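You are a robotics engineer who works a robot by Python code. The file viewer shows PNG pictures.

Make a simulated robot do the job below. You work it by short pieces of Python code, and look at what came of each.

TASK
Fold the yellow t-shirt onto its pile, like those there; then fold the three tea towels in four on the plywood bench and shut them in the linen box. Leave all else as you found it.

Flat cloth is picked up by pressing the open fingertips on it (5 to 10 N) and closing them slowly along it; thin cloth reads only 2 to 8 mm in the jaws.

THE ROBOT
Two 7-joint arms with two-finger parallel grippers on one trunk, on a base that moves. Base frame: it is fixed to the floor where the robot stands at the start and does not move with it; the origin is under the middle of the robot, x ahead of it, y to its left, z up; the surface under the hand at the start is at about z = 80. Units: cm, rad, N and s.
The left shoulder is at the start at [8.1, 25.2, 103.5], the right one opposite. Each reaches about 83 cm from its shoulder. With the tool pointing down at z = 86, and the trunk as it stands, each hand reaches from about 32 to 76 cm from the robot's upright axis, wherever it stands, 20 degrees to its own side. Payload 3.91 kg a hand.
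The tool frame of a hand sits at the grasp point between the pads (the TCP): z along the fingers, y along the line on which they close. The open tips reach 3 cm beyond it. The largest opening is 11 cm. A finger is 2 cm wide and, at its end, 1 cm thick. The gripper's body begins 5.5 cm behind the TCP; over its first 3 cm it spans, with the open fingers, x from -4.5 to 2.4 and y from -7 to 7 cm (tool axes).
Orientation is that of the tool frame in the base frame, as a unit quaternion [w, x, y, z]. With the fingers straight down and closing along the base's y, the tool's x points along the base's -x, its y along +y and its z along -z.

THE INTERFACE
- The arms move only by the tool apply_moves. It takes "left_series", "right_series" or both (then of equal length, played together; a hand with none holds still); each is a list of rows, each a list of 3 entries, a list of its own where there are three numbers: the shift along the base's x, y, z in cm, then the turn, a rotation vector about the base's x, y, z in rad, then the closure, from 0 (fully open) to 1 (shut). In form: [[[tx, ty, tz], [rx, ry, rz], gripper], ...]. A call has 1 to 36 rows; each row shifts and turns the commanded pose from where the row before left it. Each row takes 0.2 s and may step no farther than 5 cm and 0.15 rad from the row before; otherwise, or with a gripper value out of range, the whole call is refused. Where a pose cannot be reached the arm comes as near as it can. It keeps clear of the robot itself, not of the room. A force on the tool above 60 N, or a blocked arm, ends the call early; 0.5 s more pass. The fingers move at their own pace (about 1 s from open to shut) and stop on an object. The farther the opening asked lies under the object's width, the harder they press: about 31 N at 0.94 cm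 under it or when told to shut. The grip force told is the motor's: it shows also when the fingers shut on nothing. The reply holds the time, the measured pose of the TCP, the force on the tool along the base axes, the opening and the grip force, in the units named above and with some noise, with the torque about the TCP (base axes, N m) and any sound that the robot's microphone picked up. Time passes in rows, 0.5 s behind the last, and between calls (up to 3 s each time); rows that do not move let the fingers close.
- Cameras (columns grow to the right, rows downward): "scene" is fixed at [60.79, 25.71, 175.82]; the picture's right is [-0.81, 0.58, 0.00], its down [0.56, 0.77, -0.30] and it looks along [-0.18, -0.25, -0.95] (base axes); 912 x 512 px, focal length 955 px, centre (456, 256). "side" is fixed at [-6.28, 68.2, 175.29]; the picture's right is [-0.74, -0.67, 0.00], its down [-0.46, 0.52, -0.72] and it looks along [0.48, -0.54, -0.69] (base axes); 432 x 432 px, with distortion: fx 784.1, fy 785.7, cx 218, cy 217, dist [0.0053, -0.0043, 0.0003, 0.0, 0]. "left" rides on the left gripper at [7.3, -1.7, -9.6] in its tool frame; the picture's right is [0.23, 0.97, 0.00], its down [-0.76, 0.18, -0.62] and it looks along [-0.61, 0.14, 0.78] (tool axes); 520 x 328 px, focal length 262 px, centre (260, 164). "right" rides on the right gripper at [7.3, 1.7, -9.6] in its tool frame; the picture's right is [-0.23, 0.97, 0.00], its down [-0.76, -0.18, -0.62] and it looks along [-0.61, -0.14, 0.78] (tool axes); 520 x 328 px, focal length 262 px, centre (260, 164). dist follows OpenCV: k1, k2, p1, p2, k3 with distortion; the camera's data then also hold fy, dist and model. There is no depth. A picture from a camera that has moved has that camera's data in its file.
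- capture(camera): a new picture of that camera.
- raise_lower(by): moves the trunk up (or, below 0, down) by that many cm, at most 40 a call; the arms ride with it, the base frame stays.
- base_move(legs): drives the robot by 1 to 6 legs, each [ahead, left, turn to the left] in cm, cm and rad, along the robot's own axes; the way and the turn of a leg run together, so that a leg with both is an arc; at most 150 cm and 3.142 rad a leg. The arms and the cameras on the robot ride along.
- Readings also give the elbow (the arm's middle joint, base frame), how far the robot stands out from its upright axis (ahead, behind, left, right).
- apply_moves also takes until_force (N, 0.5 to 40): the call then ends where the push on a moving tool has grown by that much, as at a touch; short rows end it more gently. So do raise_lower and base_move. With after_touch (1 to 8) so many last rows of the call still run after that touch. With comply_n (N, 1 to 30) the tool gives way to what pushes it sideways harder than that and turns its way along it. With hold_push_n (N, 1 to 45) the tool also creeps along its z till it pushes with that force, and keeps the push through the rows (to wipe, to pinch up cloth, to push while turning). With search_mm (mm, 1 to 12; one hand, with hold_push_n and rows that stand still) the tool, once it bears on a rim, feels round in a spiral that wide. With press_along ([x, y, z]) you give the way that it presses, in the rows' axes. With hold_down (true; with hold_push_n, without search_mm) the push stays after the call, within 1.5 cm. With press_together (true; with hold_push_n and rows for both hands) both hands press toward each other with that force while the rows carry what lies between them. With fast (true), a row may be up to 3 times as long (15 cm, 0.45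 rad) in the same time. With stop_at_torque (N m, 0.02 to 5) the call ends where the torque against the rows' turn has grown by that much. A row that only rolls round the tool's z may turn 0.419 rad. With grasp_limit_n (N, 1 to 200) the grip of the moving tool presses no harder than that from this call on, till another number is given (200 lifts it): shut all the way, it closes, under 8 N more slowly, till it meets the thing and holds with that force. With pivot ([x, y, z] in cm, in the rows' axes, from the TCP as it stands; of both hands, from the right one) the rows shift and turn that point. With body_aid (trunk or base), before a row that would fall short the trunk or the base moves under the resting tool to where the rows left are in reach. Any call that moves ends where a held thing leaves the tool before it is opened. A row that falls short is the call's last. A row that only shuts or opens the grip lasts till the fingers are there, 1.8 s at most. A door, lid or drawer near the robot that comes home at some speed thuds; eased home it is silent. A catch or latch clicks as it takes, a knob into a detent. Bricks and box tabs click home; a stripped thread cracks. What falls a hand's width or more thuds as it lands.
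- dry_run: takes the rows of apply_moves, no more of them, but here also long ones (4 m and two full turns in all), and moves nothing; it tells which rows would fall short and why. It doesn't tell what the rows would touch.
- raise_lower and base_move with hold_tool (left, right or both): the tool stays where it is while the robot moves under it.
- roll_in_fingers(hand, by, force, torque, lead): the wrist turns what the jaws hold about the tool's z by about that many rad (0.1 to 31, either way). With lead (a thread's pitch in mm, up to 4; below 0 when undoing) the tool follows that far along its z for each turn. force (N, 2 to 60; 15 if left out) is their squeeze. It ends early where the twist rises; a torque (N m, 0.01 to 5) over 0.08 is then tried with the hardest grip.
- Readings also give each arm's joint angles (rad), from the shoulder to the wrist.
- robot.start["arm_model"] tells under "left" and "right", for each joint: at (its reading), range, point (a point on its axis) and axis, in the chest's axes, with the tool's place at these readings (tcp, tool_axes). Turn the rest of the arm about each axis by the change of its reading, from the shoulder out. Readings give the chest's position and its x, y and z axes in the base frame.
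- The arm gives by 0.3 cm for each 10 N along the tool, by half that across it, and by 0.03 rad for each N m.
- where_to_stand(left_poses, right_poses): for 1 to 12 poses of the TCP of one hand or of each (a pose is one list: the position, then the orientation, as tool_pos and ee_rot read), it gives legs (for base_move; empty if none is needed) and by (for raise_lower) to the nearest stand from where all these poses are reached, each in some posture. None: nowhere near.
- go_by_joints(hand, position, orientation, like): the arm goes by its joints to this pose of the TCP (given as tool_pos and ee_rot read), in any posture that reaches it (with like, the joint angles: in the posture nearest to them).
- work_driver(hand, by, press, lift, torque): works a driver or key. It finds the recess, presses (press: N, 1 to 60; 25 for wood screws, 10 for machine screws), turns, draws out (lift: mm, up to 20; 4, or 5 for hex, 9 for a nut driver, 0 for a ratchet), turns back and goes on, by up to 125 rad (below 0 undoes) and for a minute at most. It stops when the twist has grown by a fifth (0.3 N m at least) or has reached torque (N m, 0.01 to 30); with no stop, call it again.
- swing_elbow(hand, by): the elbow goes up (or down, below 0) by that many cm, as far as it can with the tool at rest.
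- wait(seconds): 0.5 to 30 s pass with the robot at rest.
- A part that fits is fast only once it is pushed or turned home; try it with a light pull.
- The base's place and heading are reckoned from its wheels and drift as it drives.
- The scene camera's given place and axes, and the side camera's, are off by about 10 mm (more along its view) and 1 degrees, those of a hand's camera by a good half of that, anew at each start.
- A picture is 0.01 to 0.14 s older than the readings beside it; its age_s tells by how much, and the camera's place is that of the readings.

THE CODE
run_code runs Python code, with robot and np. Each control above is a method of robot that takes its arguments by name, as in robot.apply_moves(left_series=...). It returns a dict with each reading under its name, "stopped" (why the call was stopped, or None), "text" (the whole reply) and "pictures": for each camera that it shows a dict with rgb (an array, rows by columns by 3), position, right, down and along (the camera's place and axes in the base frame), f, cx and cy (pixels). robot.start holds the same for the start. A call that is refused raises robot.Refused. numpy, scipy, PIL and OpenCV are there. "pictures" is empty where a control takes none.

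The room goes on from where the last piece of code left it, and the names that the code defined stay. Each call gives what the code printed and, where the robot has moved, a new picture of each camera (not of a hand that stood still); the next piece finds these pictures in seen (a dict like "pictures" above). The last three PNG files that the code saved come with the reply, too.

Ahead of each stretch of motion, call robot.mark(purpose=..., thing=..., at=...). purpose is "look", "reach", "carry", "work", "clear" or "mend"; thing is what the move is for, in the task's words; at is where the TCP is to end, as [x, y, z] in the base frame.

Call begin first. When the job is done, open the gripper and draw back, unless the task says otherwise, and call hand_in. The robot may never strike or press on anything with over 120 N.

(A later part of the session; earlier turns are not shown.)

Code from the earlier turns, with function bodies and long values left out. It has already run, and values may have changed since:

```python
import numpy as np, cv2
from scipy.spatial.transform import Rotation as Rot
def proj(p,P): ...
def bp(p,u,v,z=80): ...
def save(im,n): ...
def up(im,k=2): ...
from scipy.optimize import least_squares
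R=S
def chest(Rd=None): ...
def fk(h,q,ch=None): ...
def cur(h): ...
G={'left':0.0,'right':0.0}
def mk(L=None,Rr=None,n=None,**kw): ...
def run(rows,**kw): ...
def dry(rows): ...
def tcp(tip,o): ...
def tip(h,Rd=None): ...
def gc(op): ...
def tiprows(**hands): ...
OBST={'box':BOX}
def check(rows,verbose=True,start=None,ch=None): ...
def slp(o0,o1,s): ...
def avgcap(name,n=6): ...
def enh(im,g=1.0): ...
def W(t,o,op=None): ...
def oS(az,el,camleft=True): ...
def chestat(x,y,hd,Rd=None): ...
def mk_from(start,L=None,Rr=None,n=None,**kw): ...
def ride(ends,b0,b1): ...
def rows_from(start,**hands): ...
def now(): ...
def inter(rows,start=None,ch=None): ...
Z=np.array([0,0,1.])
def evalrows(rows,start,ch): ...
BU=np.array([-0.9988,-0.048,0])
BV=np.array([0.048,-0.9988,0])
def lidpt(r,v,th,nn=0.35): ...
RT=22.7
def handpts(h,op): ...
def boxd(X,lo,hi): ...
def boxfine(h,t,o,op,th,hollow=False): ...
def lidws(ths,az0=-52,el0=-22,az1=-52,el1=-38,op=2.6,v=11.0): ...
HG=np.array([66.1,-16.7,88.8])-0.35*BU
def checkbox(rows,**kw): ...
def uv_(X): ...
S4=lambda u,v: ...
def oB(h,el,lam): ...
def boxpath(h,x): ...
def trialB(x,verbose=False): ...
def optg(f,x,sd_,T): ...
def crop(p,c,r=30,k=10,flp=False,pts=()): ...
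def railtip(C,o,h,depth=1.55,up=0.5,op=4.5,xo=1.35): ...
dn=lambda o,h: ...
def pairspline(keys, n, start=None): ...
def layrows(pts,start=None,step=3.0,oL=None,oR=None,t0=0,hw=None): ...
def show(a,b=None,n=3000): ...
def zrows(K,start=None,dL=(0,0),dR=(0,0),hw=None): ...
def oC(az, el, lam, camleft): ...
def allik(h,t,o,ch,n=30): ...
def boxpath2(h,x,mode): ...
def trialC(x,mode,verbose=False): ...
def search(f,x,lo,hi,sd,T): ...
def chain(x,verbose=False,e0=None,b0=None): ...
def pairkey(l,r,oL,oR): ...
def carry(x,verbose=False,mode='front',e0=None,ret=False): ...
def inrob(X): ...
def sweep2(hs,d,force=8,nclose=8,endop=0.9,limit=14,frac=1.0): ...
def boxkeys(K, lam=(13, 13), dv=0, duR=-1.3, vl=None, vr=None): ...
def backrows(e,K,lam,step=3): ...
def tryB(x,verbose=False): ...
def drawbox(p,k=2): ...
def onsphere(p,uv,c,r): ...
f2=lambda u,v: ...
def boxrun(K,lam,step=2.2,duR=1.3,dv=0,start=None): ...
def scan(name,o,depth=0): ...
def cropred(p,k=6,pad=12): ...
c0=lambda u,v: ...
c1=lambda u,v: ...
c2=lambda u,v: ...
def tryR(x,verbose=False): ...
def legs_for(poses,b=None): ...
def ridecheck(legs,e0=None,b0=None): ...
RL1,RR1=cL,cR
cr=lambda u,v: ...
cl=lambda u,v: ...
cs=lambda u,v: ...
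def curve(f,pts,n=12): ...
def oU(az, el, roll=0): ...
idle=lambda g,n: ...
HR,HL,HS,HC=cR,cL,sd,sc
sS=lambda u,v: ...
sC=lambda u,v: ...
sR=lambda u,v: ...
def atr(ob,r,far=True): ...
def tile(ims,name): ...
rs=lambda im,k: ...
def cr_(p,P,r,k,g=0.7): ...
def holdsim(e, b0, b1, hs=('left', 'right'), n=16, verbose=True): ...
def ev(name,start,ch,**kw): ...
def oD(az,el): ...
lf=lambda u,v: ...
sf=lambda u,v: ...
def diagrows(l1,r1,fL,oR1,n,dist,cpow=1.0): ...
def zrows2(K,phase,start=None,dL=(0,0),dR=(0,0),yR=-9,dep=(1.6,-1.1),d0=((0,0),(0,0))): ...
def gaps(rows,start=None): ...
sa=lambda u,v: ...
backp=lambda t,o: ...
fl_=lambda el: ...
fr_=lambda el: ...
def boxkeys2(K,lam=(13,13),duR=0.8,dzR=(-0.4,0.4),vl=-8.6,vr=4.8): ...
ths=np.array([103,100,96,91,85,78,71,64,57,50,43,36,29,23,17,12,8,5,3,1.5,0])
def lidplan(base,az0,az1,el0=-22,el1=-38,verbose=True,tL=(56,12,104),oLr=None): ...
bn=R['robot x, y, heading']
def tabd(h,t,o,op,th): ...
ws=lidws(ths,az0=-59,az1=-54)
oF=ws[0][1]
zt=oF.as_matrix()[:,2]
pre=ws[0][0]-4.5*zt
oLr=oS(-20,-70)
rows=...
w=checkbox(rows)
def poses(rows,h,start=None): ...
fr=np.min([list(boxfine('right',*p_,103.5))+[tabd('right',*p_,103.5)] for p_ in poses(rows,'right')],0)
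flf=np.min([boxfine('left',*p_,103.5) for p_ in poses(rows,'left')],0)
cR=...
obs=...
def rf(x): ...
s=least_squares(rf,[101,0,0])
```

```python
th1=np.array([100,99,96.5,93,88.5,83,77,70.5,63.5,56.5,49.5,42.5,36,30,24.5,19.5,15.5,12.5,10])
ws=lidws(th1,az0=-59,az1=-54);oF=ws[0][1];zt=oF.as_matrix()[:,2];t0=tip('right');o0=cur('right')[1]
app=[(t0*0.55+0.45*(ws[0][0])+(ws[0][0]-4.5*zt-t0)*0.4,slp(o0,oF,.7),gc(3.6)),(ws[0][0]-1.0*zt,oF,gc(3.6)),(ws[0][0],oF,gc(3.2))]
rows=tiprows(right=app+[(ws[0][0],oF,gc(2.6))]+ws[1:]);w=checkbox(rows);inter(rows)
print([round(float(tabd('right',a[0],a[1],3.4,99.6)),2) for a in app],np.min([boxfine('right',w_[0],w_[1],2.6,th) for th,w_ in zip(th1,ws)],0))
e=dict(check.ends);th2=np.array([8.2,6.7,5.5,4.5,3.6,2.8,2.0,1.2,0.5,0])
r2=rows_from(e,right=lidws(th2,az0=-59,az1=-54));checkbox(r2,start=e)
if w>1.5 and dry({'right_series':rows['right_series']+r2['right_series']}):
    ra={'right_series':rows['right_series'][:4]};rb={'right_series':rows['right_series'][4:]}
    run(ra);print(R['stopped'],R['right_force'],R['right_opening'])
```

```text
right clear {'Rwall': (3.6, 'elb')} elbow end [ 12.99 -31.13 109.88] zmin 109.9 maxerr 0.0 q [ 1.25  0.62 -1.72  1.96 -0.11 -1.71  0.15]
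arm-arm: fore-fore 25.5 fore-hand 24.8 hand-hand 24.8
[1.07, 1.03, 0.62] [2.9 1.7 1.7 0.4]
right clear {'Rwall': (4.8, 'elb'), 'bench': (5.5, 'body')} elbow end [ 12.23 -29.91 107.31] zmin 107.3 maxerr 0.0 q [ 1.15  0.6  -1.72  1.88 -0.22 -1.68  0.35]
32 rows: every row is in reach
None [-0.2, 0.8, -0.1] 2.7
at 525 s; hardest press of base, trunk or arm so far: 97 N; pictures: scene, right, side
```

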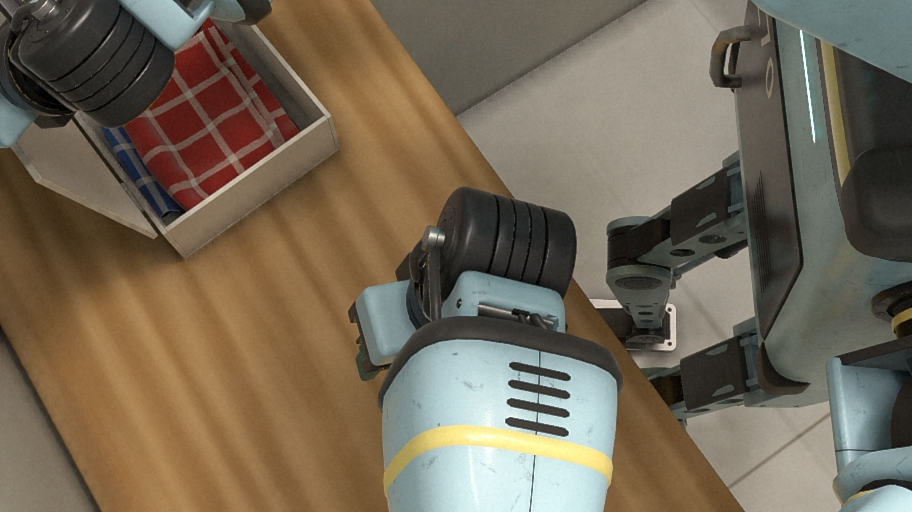

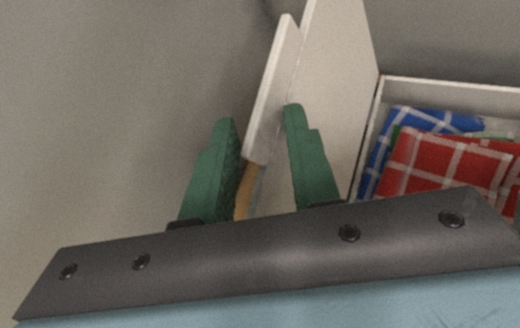

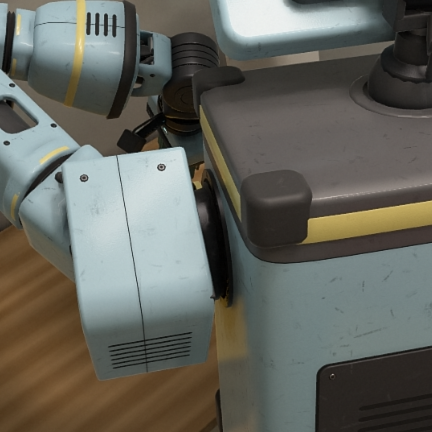

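```python
robot.mark(purpose='work',thing='linen box',at=list(map(float,tcp(*lidws([0],az0=-59,az1=-54)[0][:2]))))
run(rb);print(R['stopped'],R['right_force'],R['right_joint angles'],R['right_elbow'],R['text'].split('stops so far')[1])
```

```text
None [-0.7, 0.5, -0.8] [1.25, 0.621, -1.716, 1.967, -0.115, -1.703, 0.152] [12.92, -31.19, 109.8] : 1
at 529 s; hardest press of base, trunk or arm so far: 97 N; pictures: scene, right, side
```

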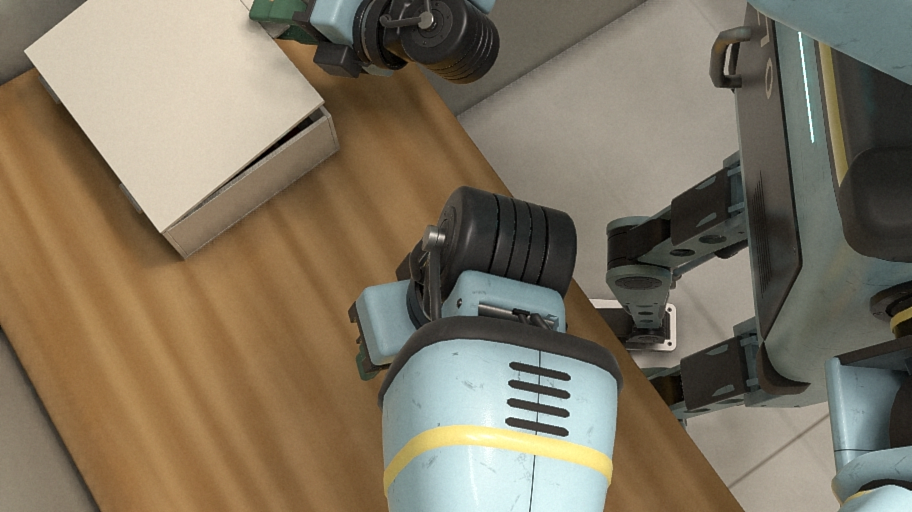

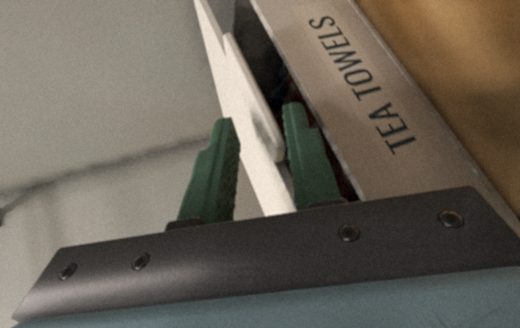

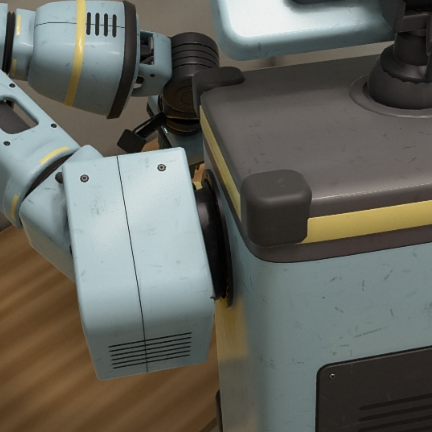

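```python
cR=avgcap('right',6);sc=avgcap('scene',6)
im=up(enh(cR['rgb']),3).copy()
for v in np.arange(0,26,1.0):
    for P,col in((lidpt(20.65,v,0,0),(255,0,0)),(lidpt(20.65,v,0,-8.2),(0,255,0))):
        uv,d=proj(cR,np.array([P]));cv2.circle(im,(int(uv[0,0]*3+1),int(uv[0,1]*3+1)),3,col,-1)
save(im,'a.png');save(up(enh(sc['rgb'][0:130,210:380]),7),'b.png')
print([boxfine('right',w_[0],w_[1],2.7,th)[2] for th,w_ in zip(th2,lidws(th2,az0=-59,az1=-54))])
X=tip('right')+cur('right')[1].apply(handpts('right',2.7)[1])-HG;print((X@BU).min())
```

```text
[np.float64(1.1), np.float64(0.8), np.float64(0.8), np.float64(0.7), np.float64(0.6), np.float64(0.6), np.float64(0.6), np.float64(0.6), np.float64(0.6), np.float64(0.7)]
19.594918243472286
at 529 s; hardest press of base, trunk or arm so far: 97 N; pictures: a.png, b.png
```

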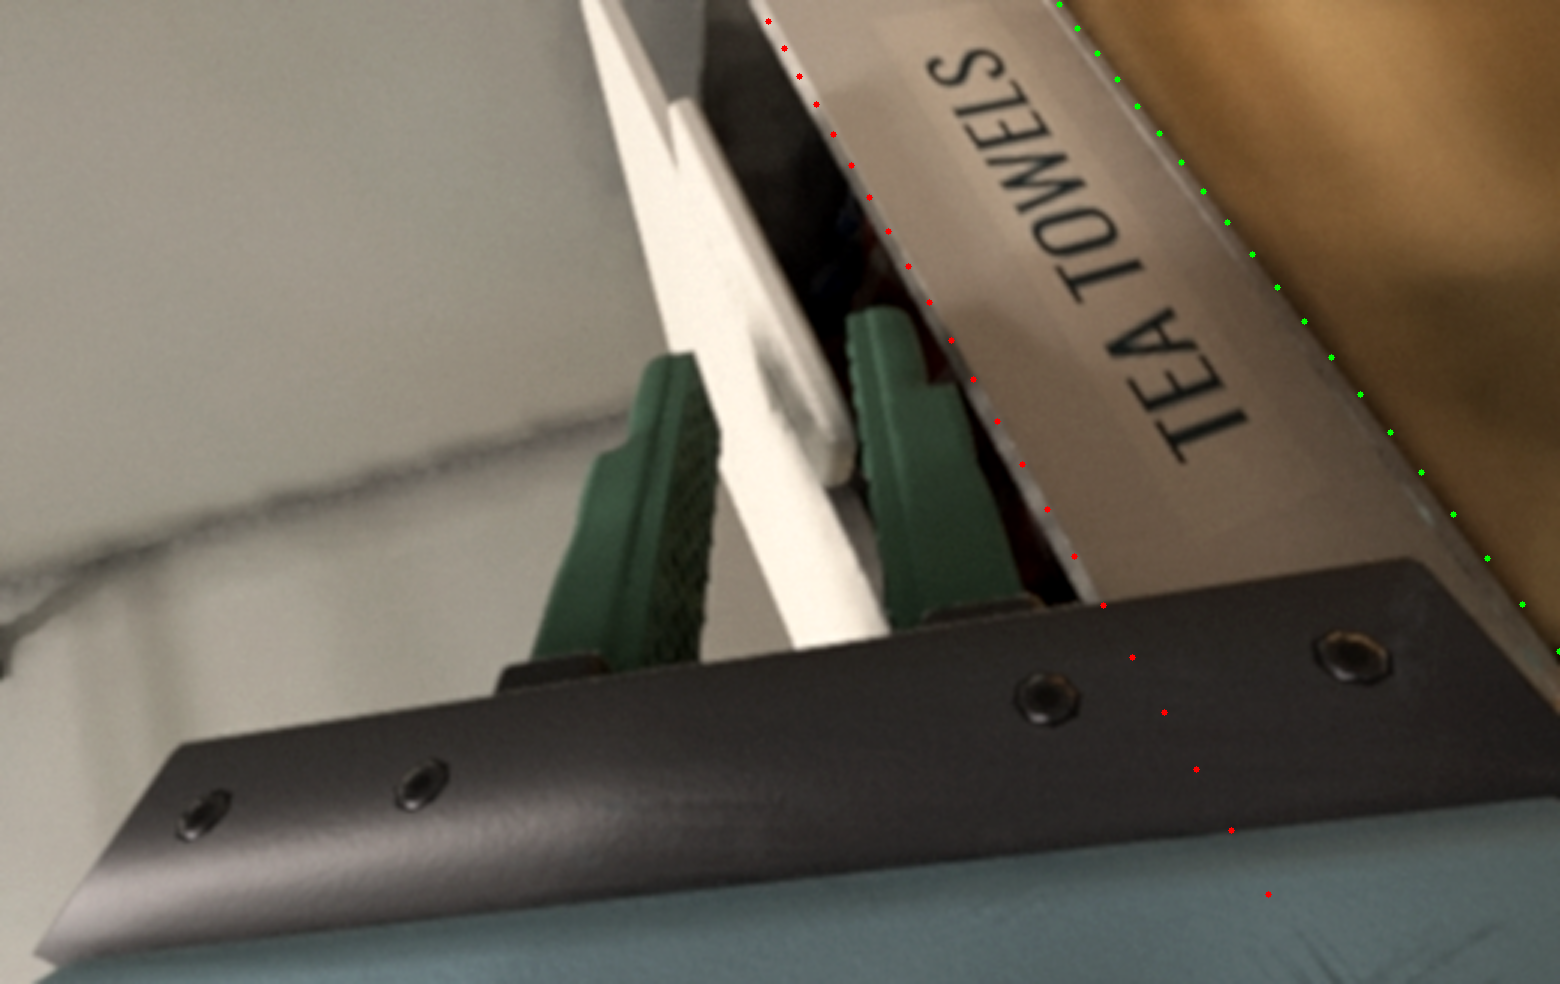

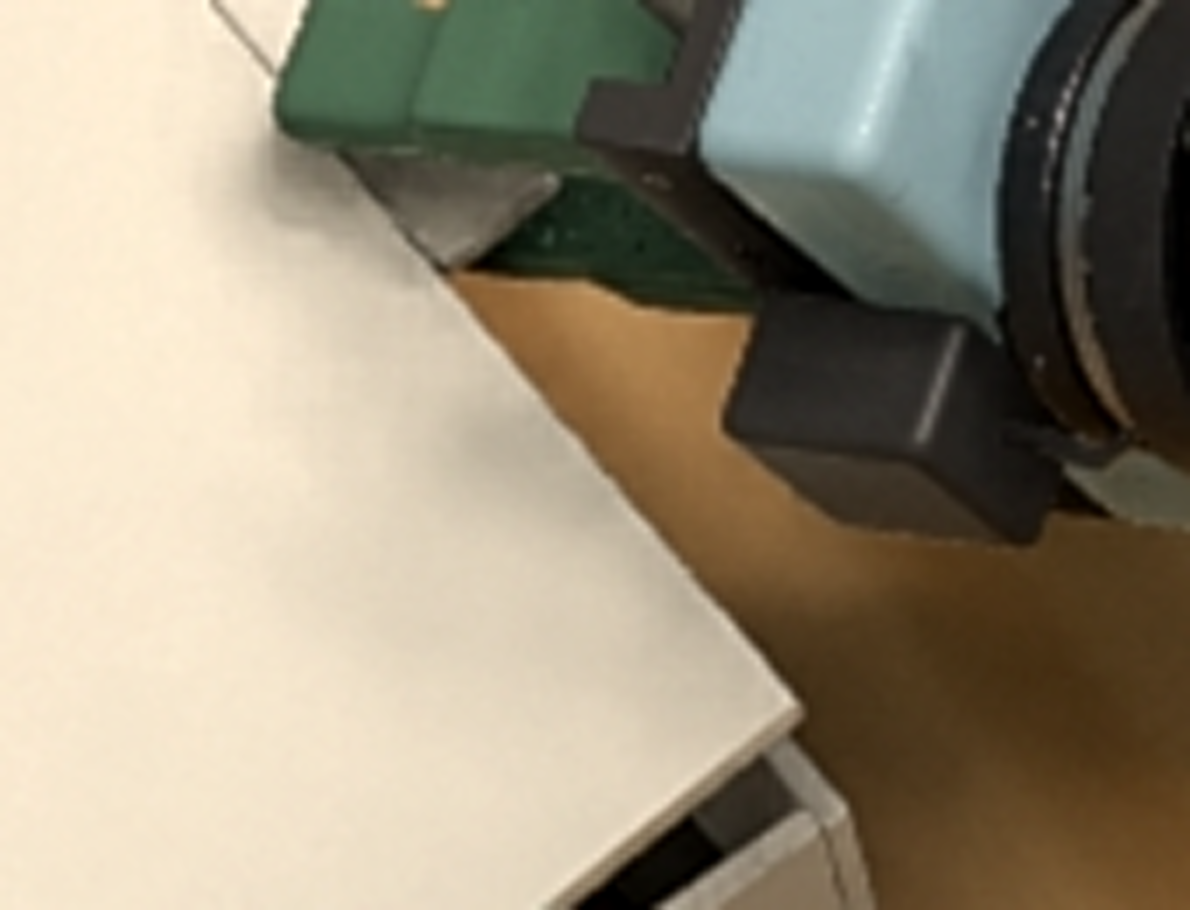

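```python
th2=np.array([8.4,7.0,5.8,4.8,3.9,3.1,2.3,1.5,0.7,0])
ws=[(w_[0]+BU*0.2,w_[1],w_[2]) for w_ in lidws(th2,az0=-59,az1=-54)]
rows=tiprows(right=ws)
if checkbox(rows)>1.5 and dry(rows):
    run(rows,until_force=5);print(R['stopped'],R['right_force'],tip('right'),R['text'][-400:])
    cR=avgcap('right',6);save(up(enh(cR['rgb']),3),'a.png')
```

```text
right clear {'Rwall': (4.7, 'elb'), 'bench': (5.5, 'body')} elbow end [ 12.07 -30.   107.25] zmin 107.3 maxerr 0.0 q [ 1.15  0.6  -1.72  1.89 -0.23 -1.68  0.35]
10 rows: every row is in reach
None [-0.1, 0.6, -0.1] [ 44.84 -28.75  88.86] , -29.9, 107.02]
right joints allow a turn about the tool's z of: [3.665, -4.014]
trunk travel left (down, up): [-49.7, 1.7]
robot x, y, heading: [16.62, 18.49, -0.637]
stands out: [52.0, 28.0, 51.0, 48.0]
chest position: [16.44, 18.56, 124.87]
chest axes: [[0.7879, -0.5837, -0.1961], [0.5953, 0.8035, 0.0], [0.1576, -0.1168, 0.9806]]
hardest press of base, trunk or arm so far: 97 N
stops so far: 1
at 532 s; hardest press of base, trunk or arm so far: 97 N; pictures: scene, right, side, a.png
```

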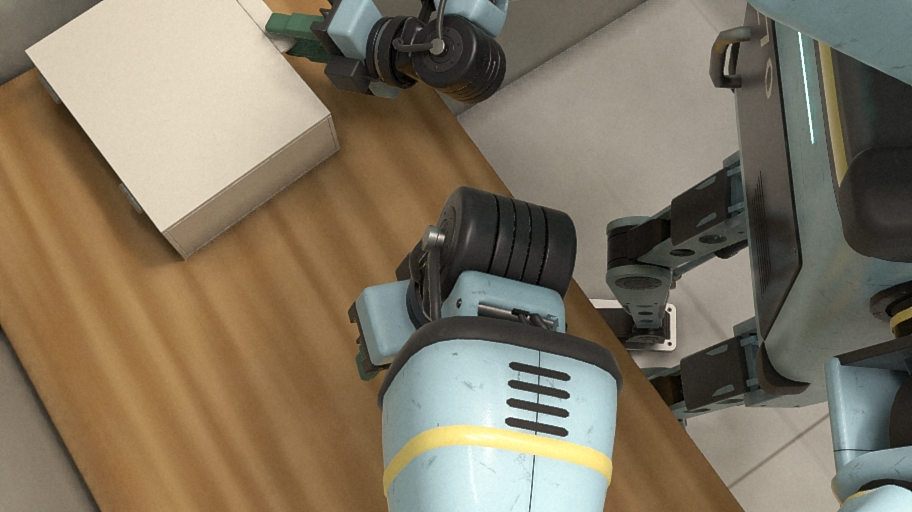

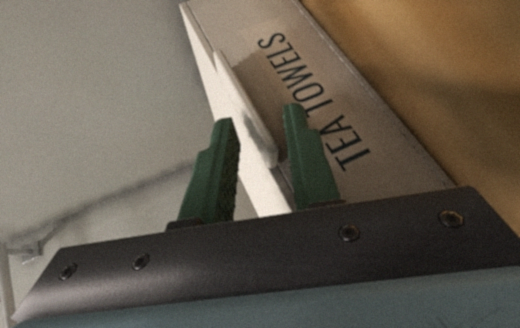

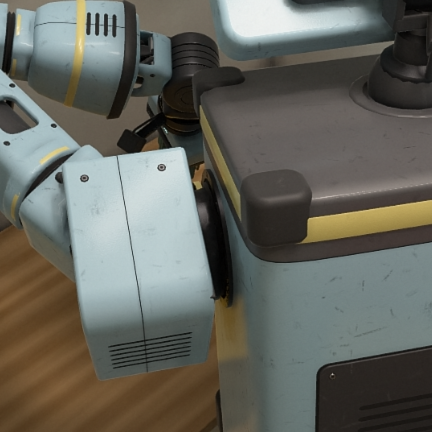

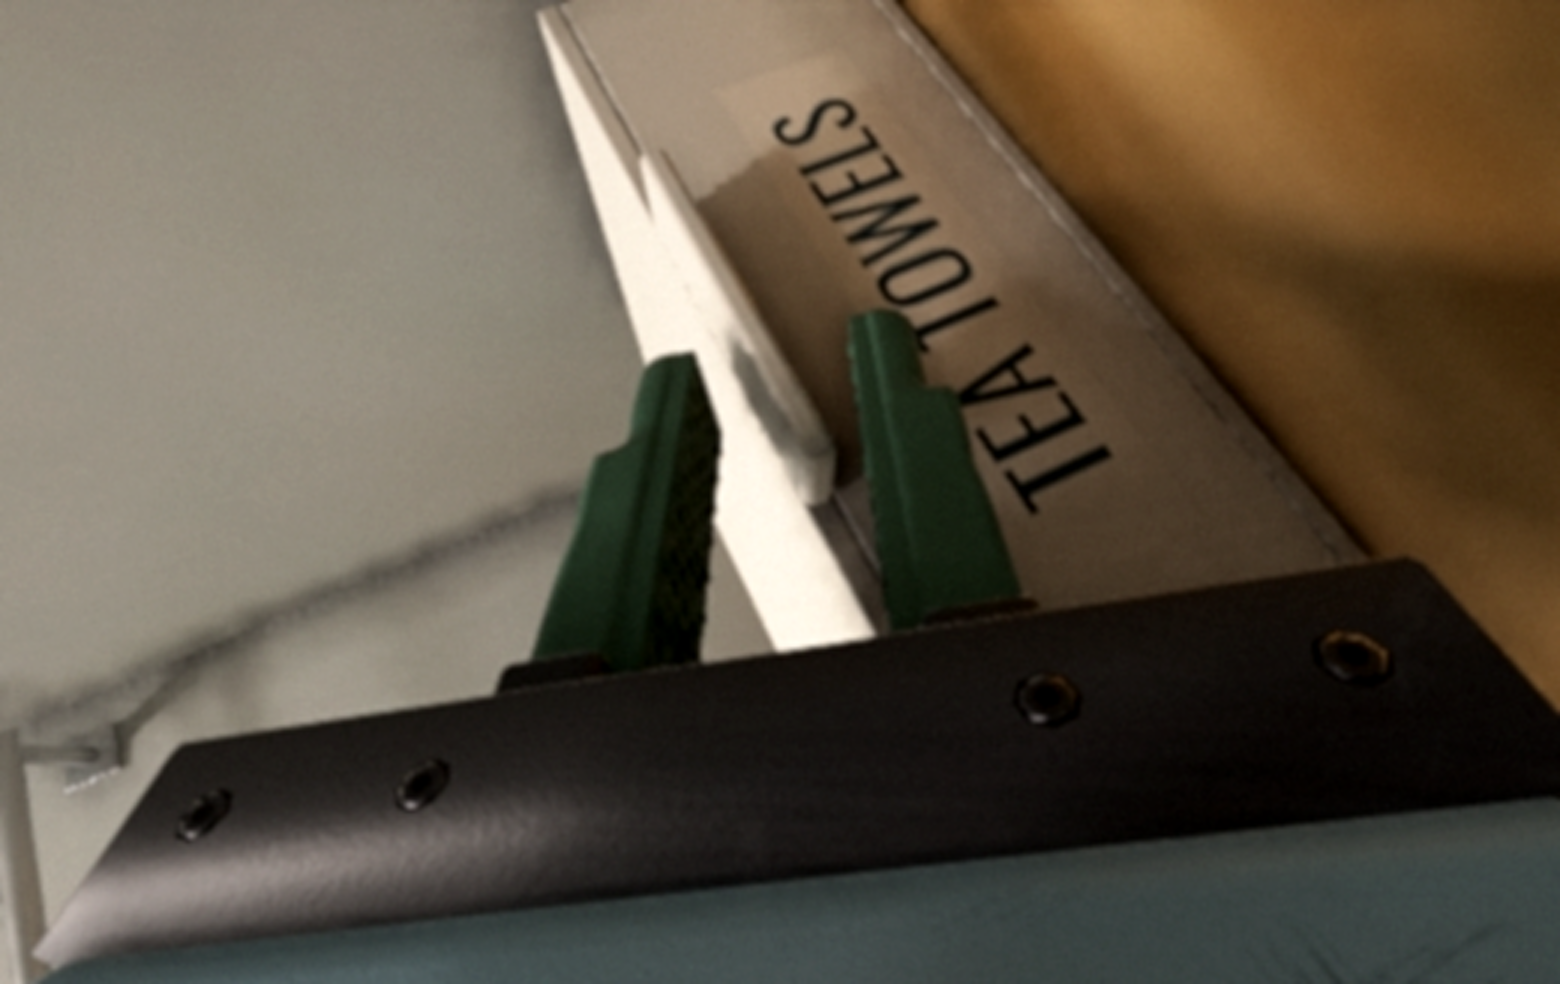

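```python
t0=tip('right');o=cur('right')[1];zt=o.as_matrix()[:,2];oEnd=oS(-40,-60,False)
r1=tiprows(right=[(t0-1.2*zt+BU*.2,o),(t0-3.0*zt+BU*.5,o),(t0-5.2*zt+BU*.8,o)])
print([round(float(tabd('right',*p_,0)),2) for p_ in poses(r1,'right')],round(float(tabd('right',t0,o,2.7,0)),2))
checkbox(r1);e={**now(),**check.ends}
r2=mk_from(e,Rr=[W([40.5,-19,95],slp(o,oEnd,.4),5),W([41,-11,102],oEnd,10)],n=7)
rr=r1['right_series']+r2['right_series'];n=len(rr)
rows={'right_series':rr,'left_series':[[[0,0,0],[0,0,0],float(G['left']+(gc(10)-G['left'])*max(0,i-2)/(n-3))] for i in range(n)]}
w=checkbox(rows);inter(rows);print(np.min([boxfine('right',*p_,0) for p_ in poses(rows,'right')[2:]],0),dry(rows))
```

```text
[0.7, 1.48, 3.66] 0.61
right clear {'Rwall': (5.8, 'elb')} elbow end [ 11.41 -29.71 106.45] zmin 106.5 maxerr 0.0 q [ 1.11  0.61 -1.73  2.06 -0.27 -1.85  0.33]
right clear {'Rwall': (5.3, 'elb')} elbow end [ 18.46 -30.12 112.87] zmin 106.5 maxerr 0.0 q [ 1.36  0.48 -1.32  2.37  0.8  -1.97  0.11]
left clear {'rail': (4.8, 'elb')} elbow end [ 65.46  37.19 132.46] zmin 132.5 maxerr 0.0 q [ 2.1   0.69 -1.95  2.37  1.31 -1.4   0.42]
arm-arm: fore-fore 23.4 fore-hand 23.4 hand-hand 23.4
10 rows: every row is in reach
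[6.3 6.2 4.  3.9] True
at 532 s; hardest press of base, trunk or arm so far: 97 N; pictures: scene, side
```

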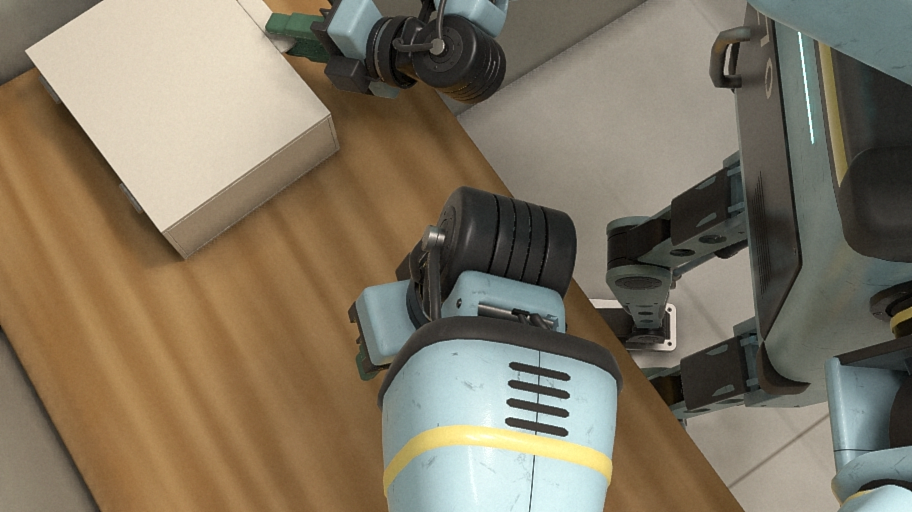

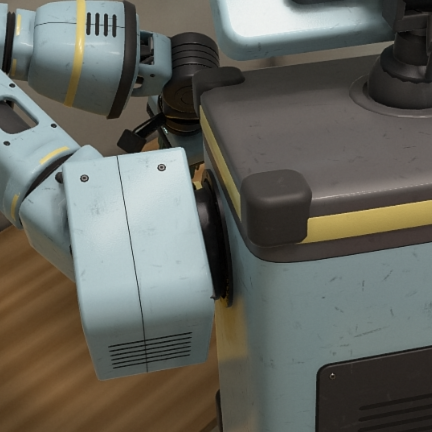

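```python
robot.mark(purpose='clear',thing='linen box',at=list(map(float,tcp([41,-11,102],oEnd))))
run(rows);print(R['stopped'],tip('right'),tip('left'),R['left_opening'],R['right_opening'],R['right_force'],R['left_force'])
sc=avgcap('scene',6);s0=robot.start['pictures']['scene']['rgb']
save(np.hstack([up(enh(s0[:300,:400]),2),up(enh(sc['rgb'][:300,:400]),2)]),'a.png')
ks=[k for k in('PLtop','PLpile2') if k in globals()]
ims=[up(enh(globals()[k]['rgb']),2) for k in ks]+[up(enh(RL1['rgb']),2),up(enh(HR['rgb']),2)]
save(np.vstack([np.hstack(ims[:2]),np.hstack(ims[2:4])]),'b.png')
```

```text
None [ 41.07 -11.   101.9 ] [ 55.93  10.02 103.03] 10.04 10.04 [-0.2, 0.5, -0.3] [-0.1, 0.5, 0.0]
at 535 s; hardest press of base, trunk or arm so far: 97 N; pictures: scene, right, left, side, a.png
```

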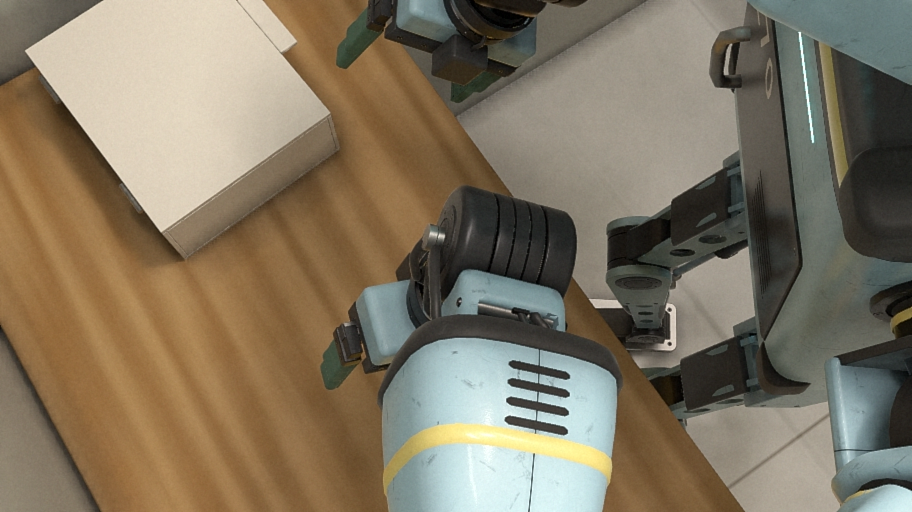

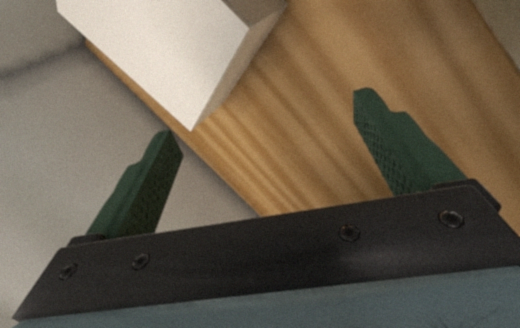

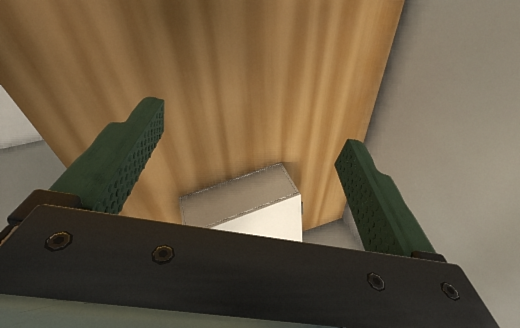

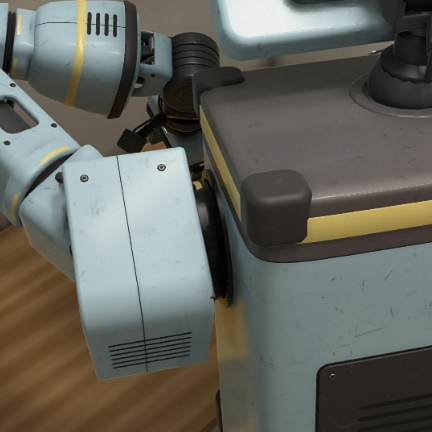

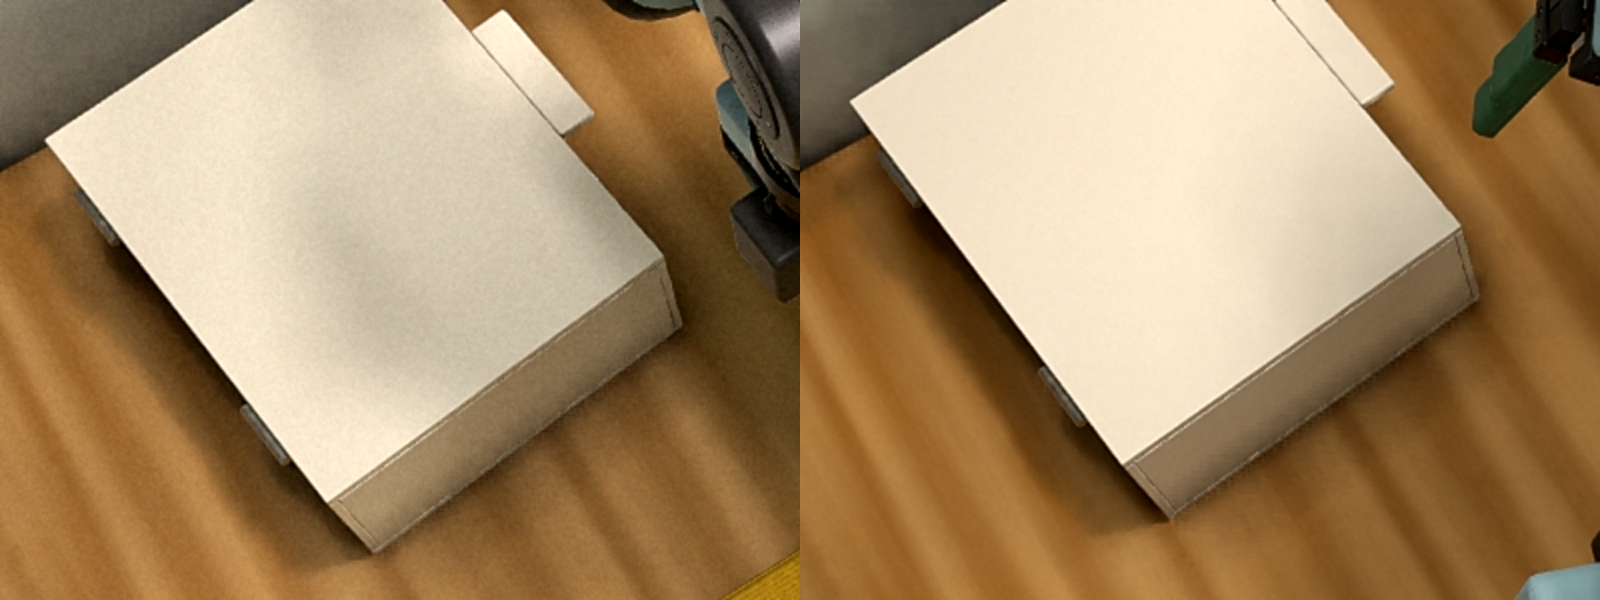

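```python
print(np.round(np.linalg.norm(bp(sc,165,232,89.5)-bp(sc,164.5,250.5,89.5)),1))
c=[]
for k,v in list(globals().items()):
    if isinstance(v,dict) and 'rgb' in v and 'position' in v:
        uv,d=proj(v,np.array([75,57,87.]));H_,W_=v['rgb'].shape[:2]
        if d>0 and 30<uv[0]<W_-30 and 20<uv[1]<H_-120: c.append(k);print(k,np.round(uv),round(float(d)))
ims=[cv2.resize(enh(np.asarray(globals()[k]['rgb'])),(780,492),interpolation=cv2.INTER_CUBIC) for k in c[-6:]]
while len(ims)%2: ims.append(np.zeros_like(ims[0]))
save(np.vstack([np.hstack(ims[i:i+2]) for i in range(0,len(ims),2)]),'pile.png')
```

```text
1.9
PL1 [281. 171.] 35
PLm [293. 132.] 26
B_ [293. 132.] 26
C_ [161.  68.] 17
PLtop [250.  99.] 25
PLpile2 [276. 174.] 35
p2 [250.  99.] 25
p3 [276. 174.] 35
RR2 [153. 206.] 46
HR [246.  93.] 72
at 535 s; hardest press of base, trunk or arm so far: 97 N; pictures: pile.png
```

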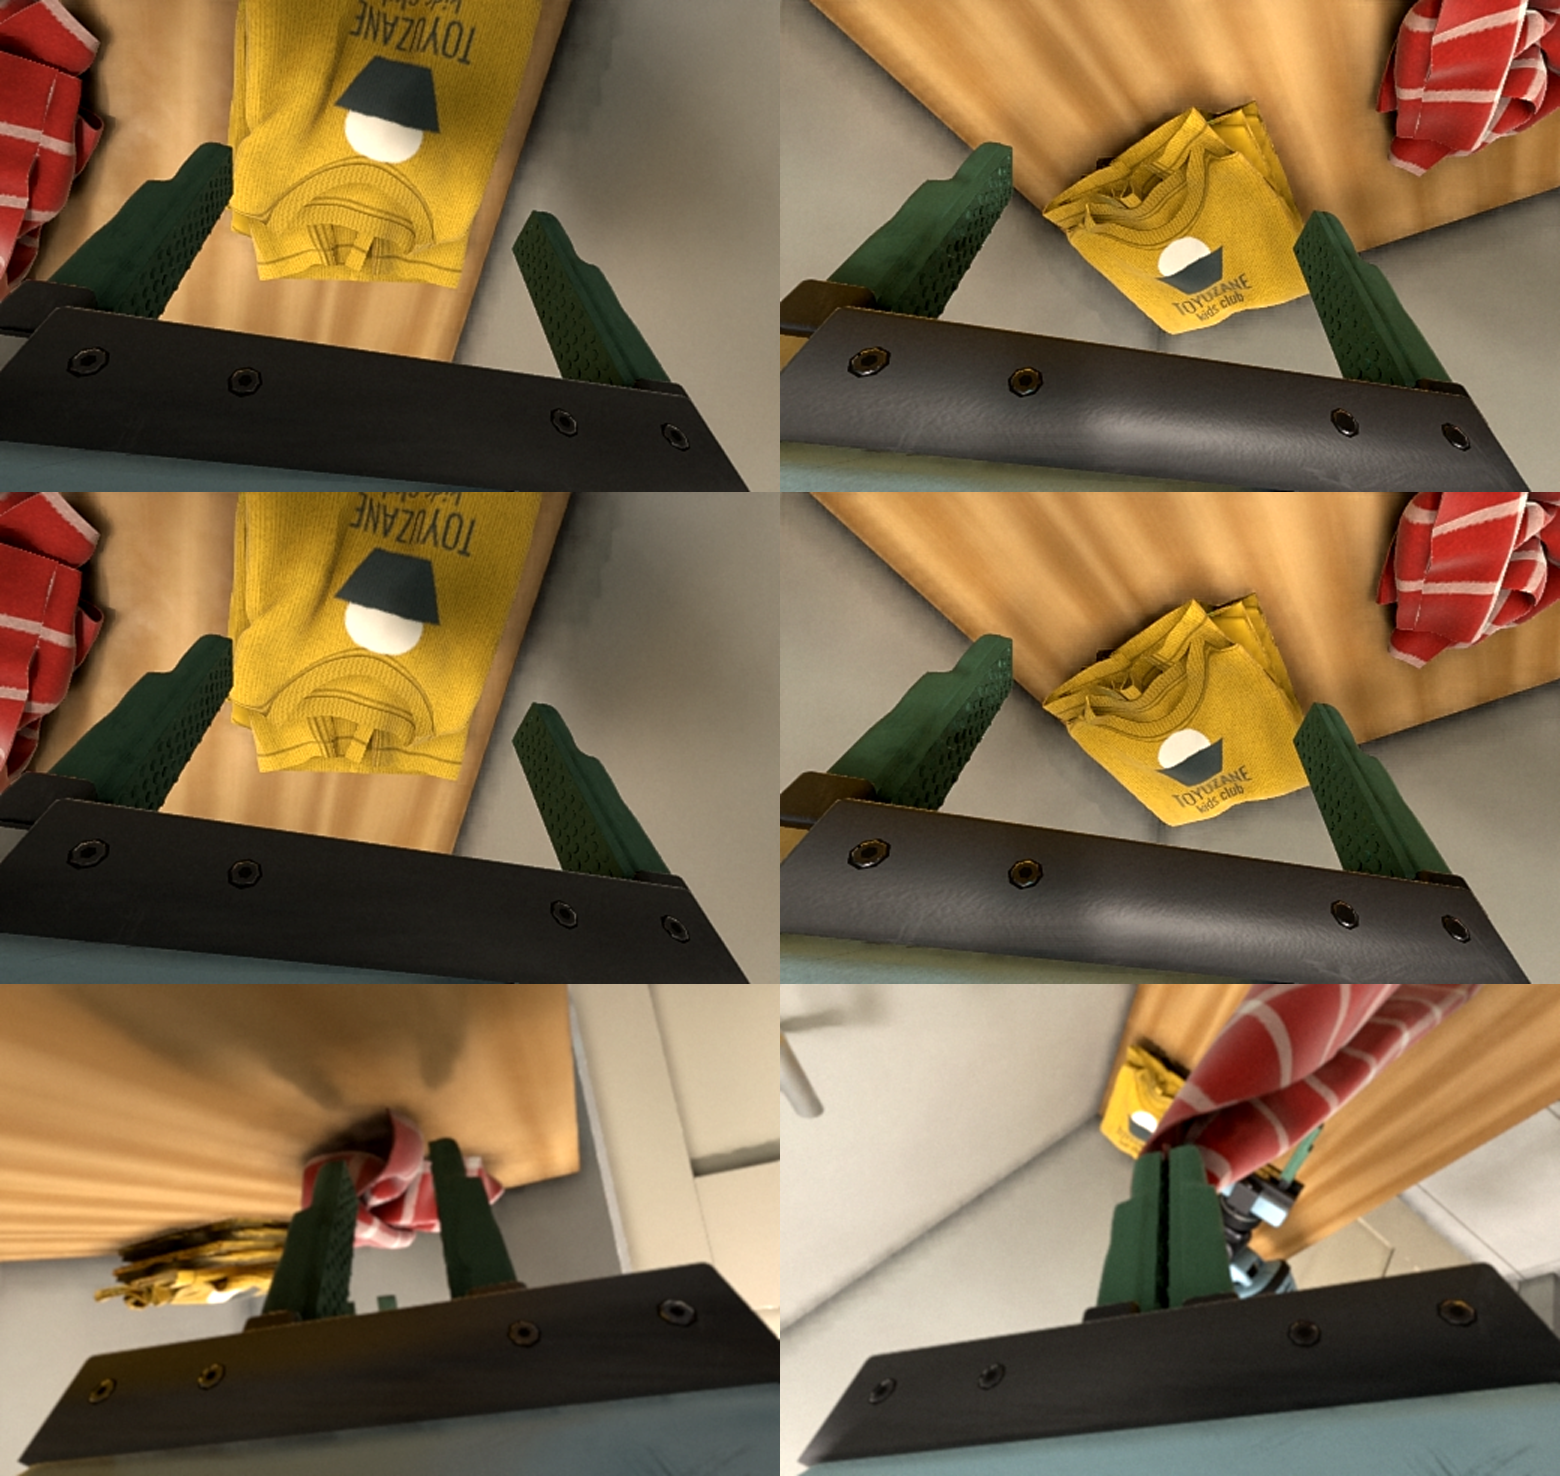

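Request:
hand_in()

```text
Handed in.
```

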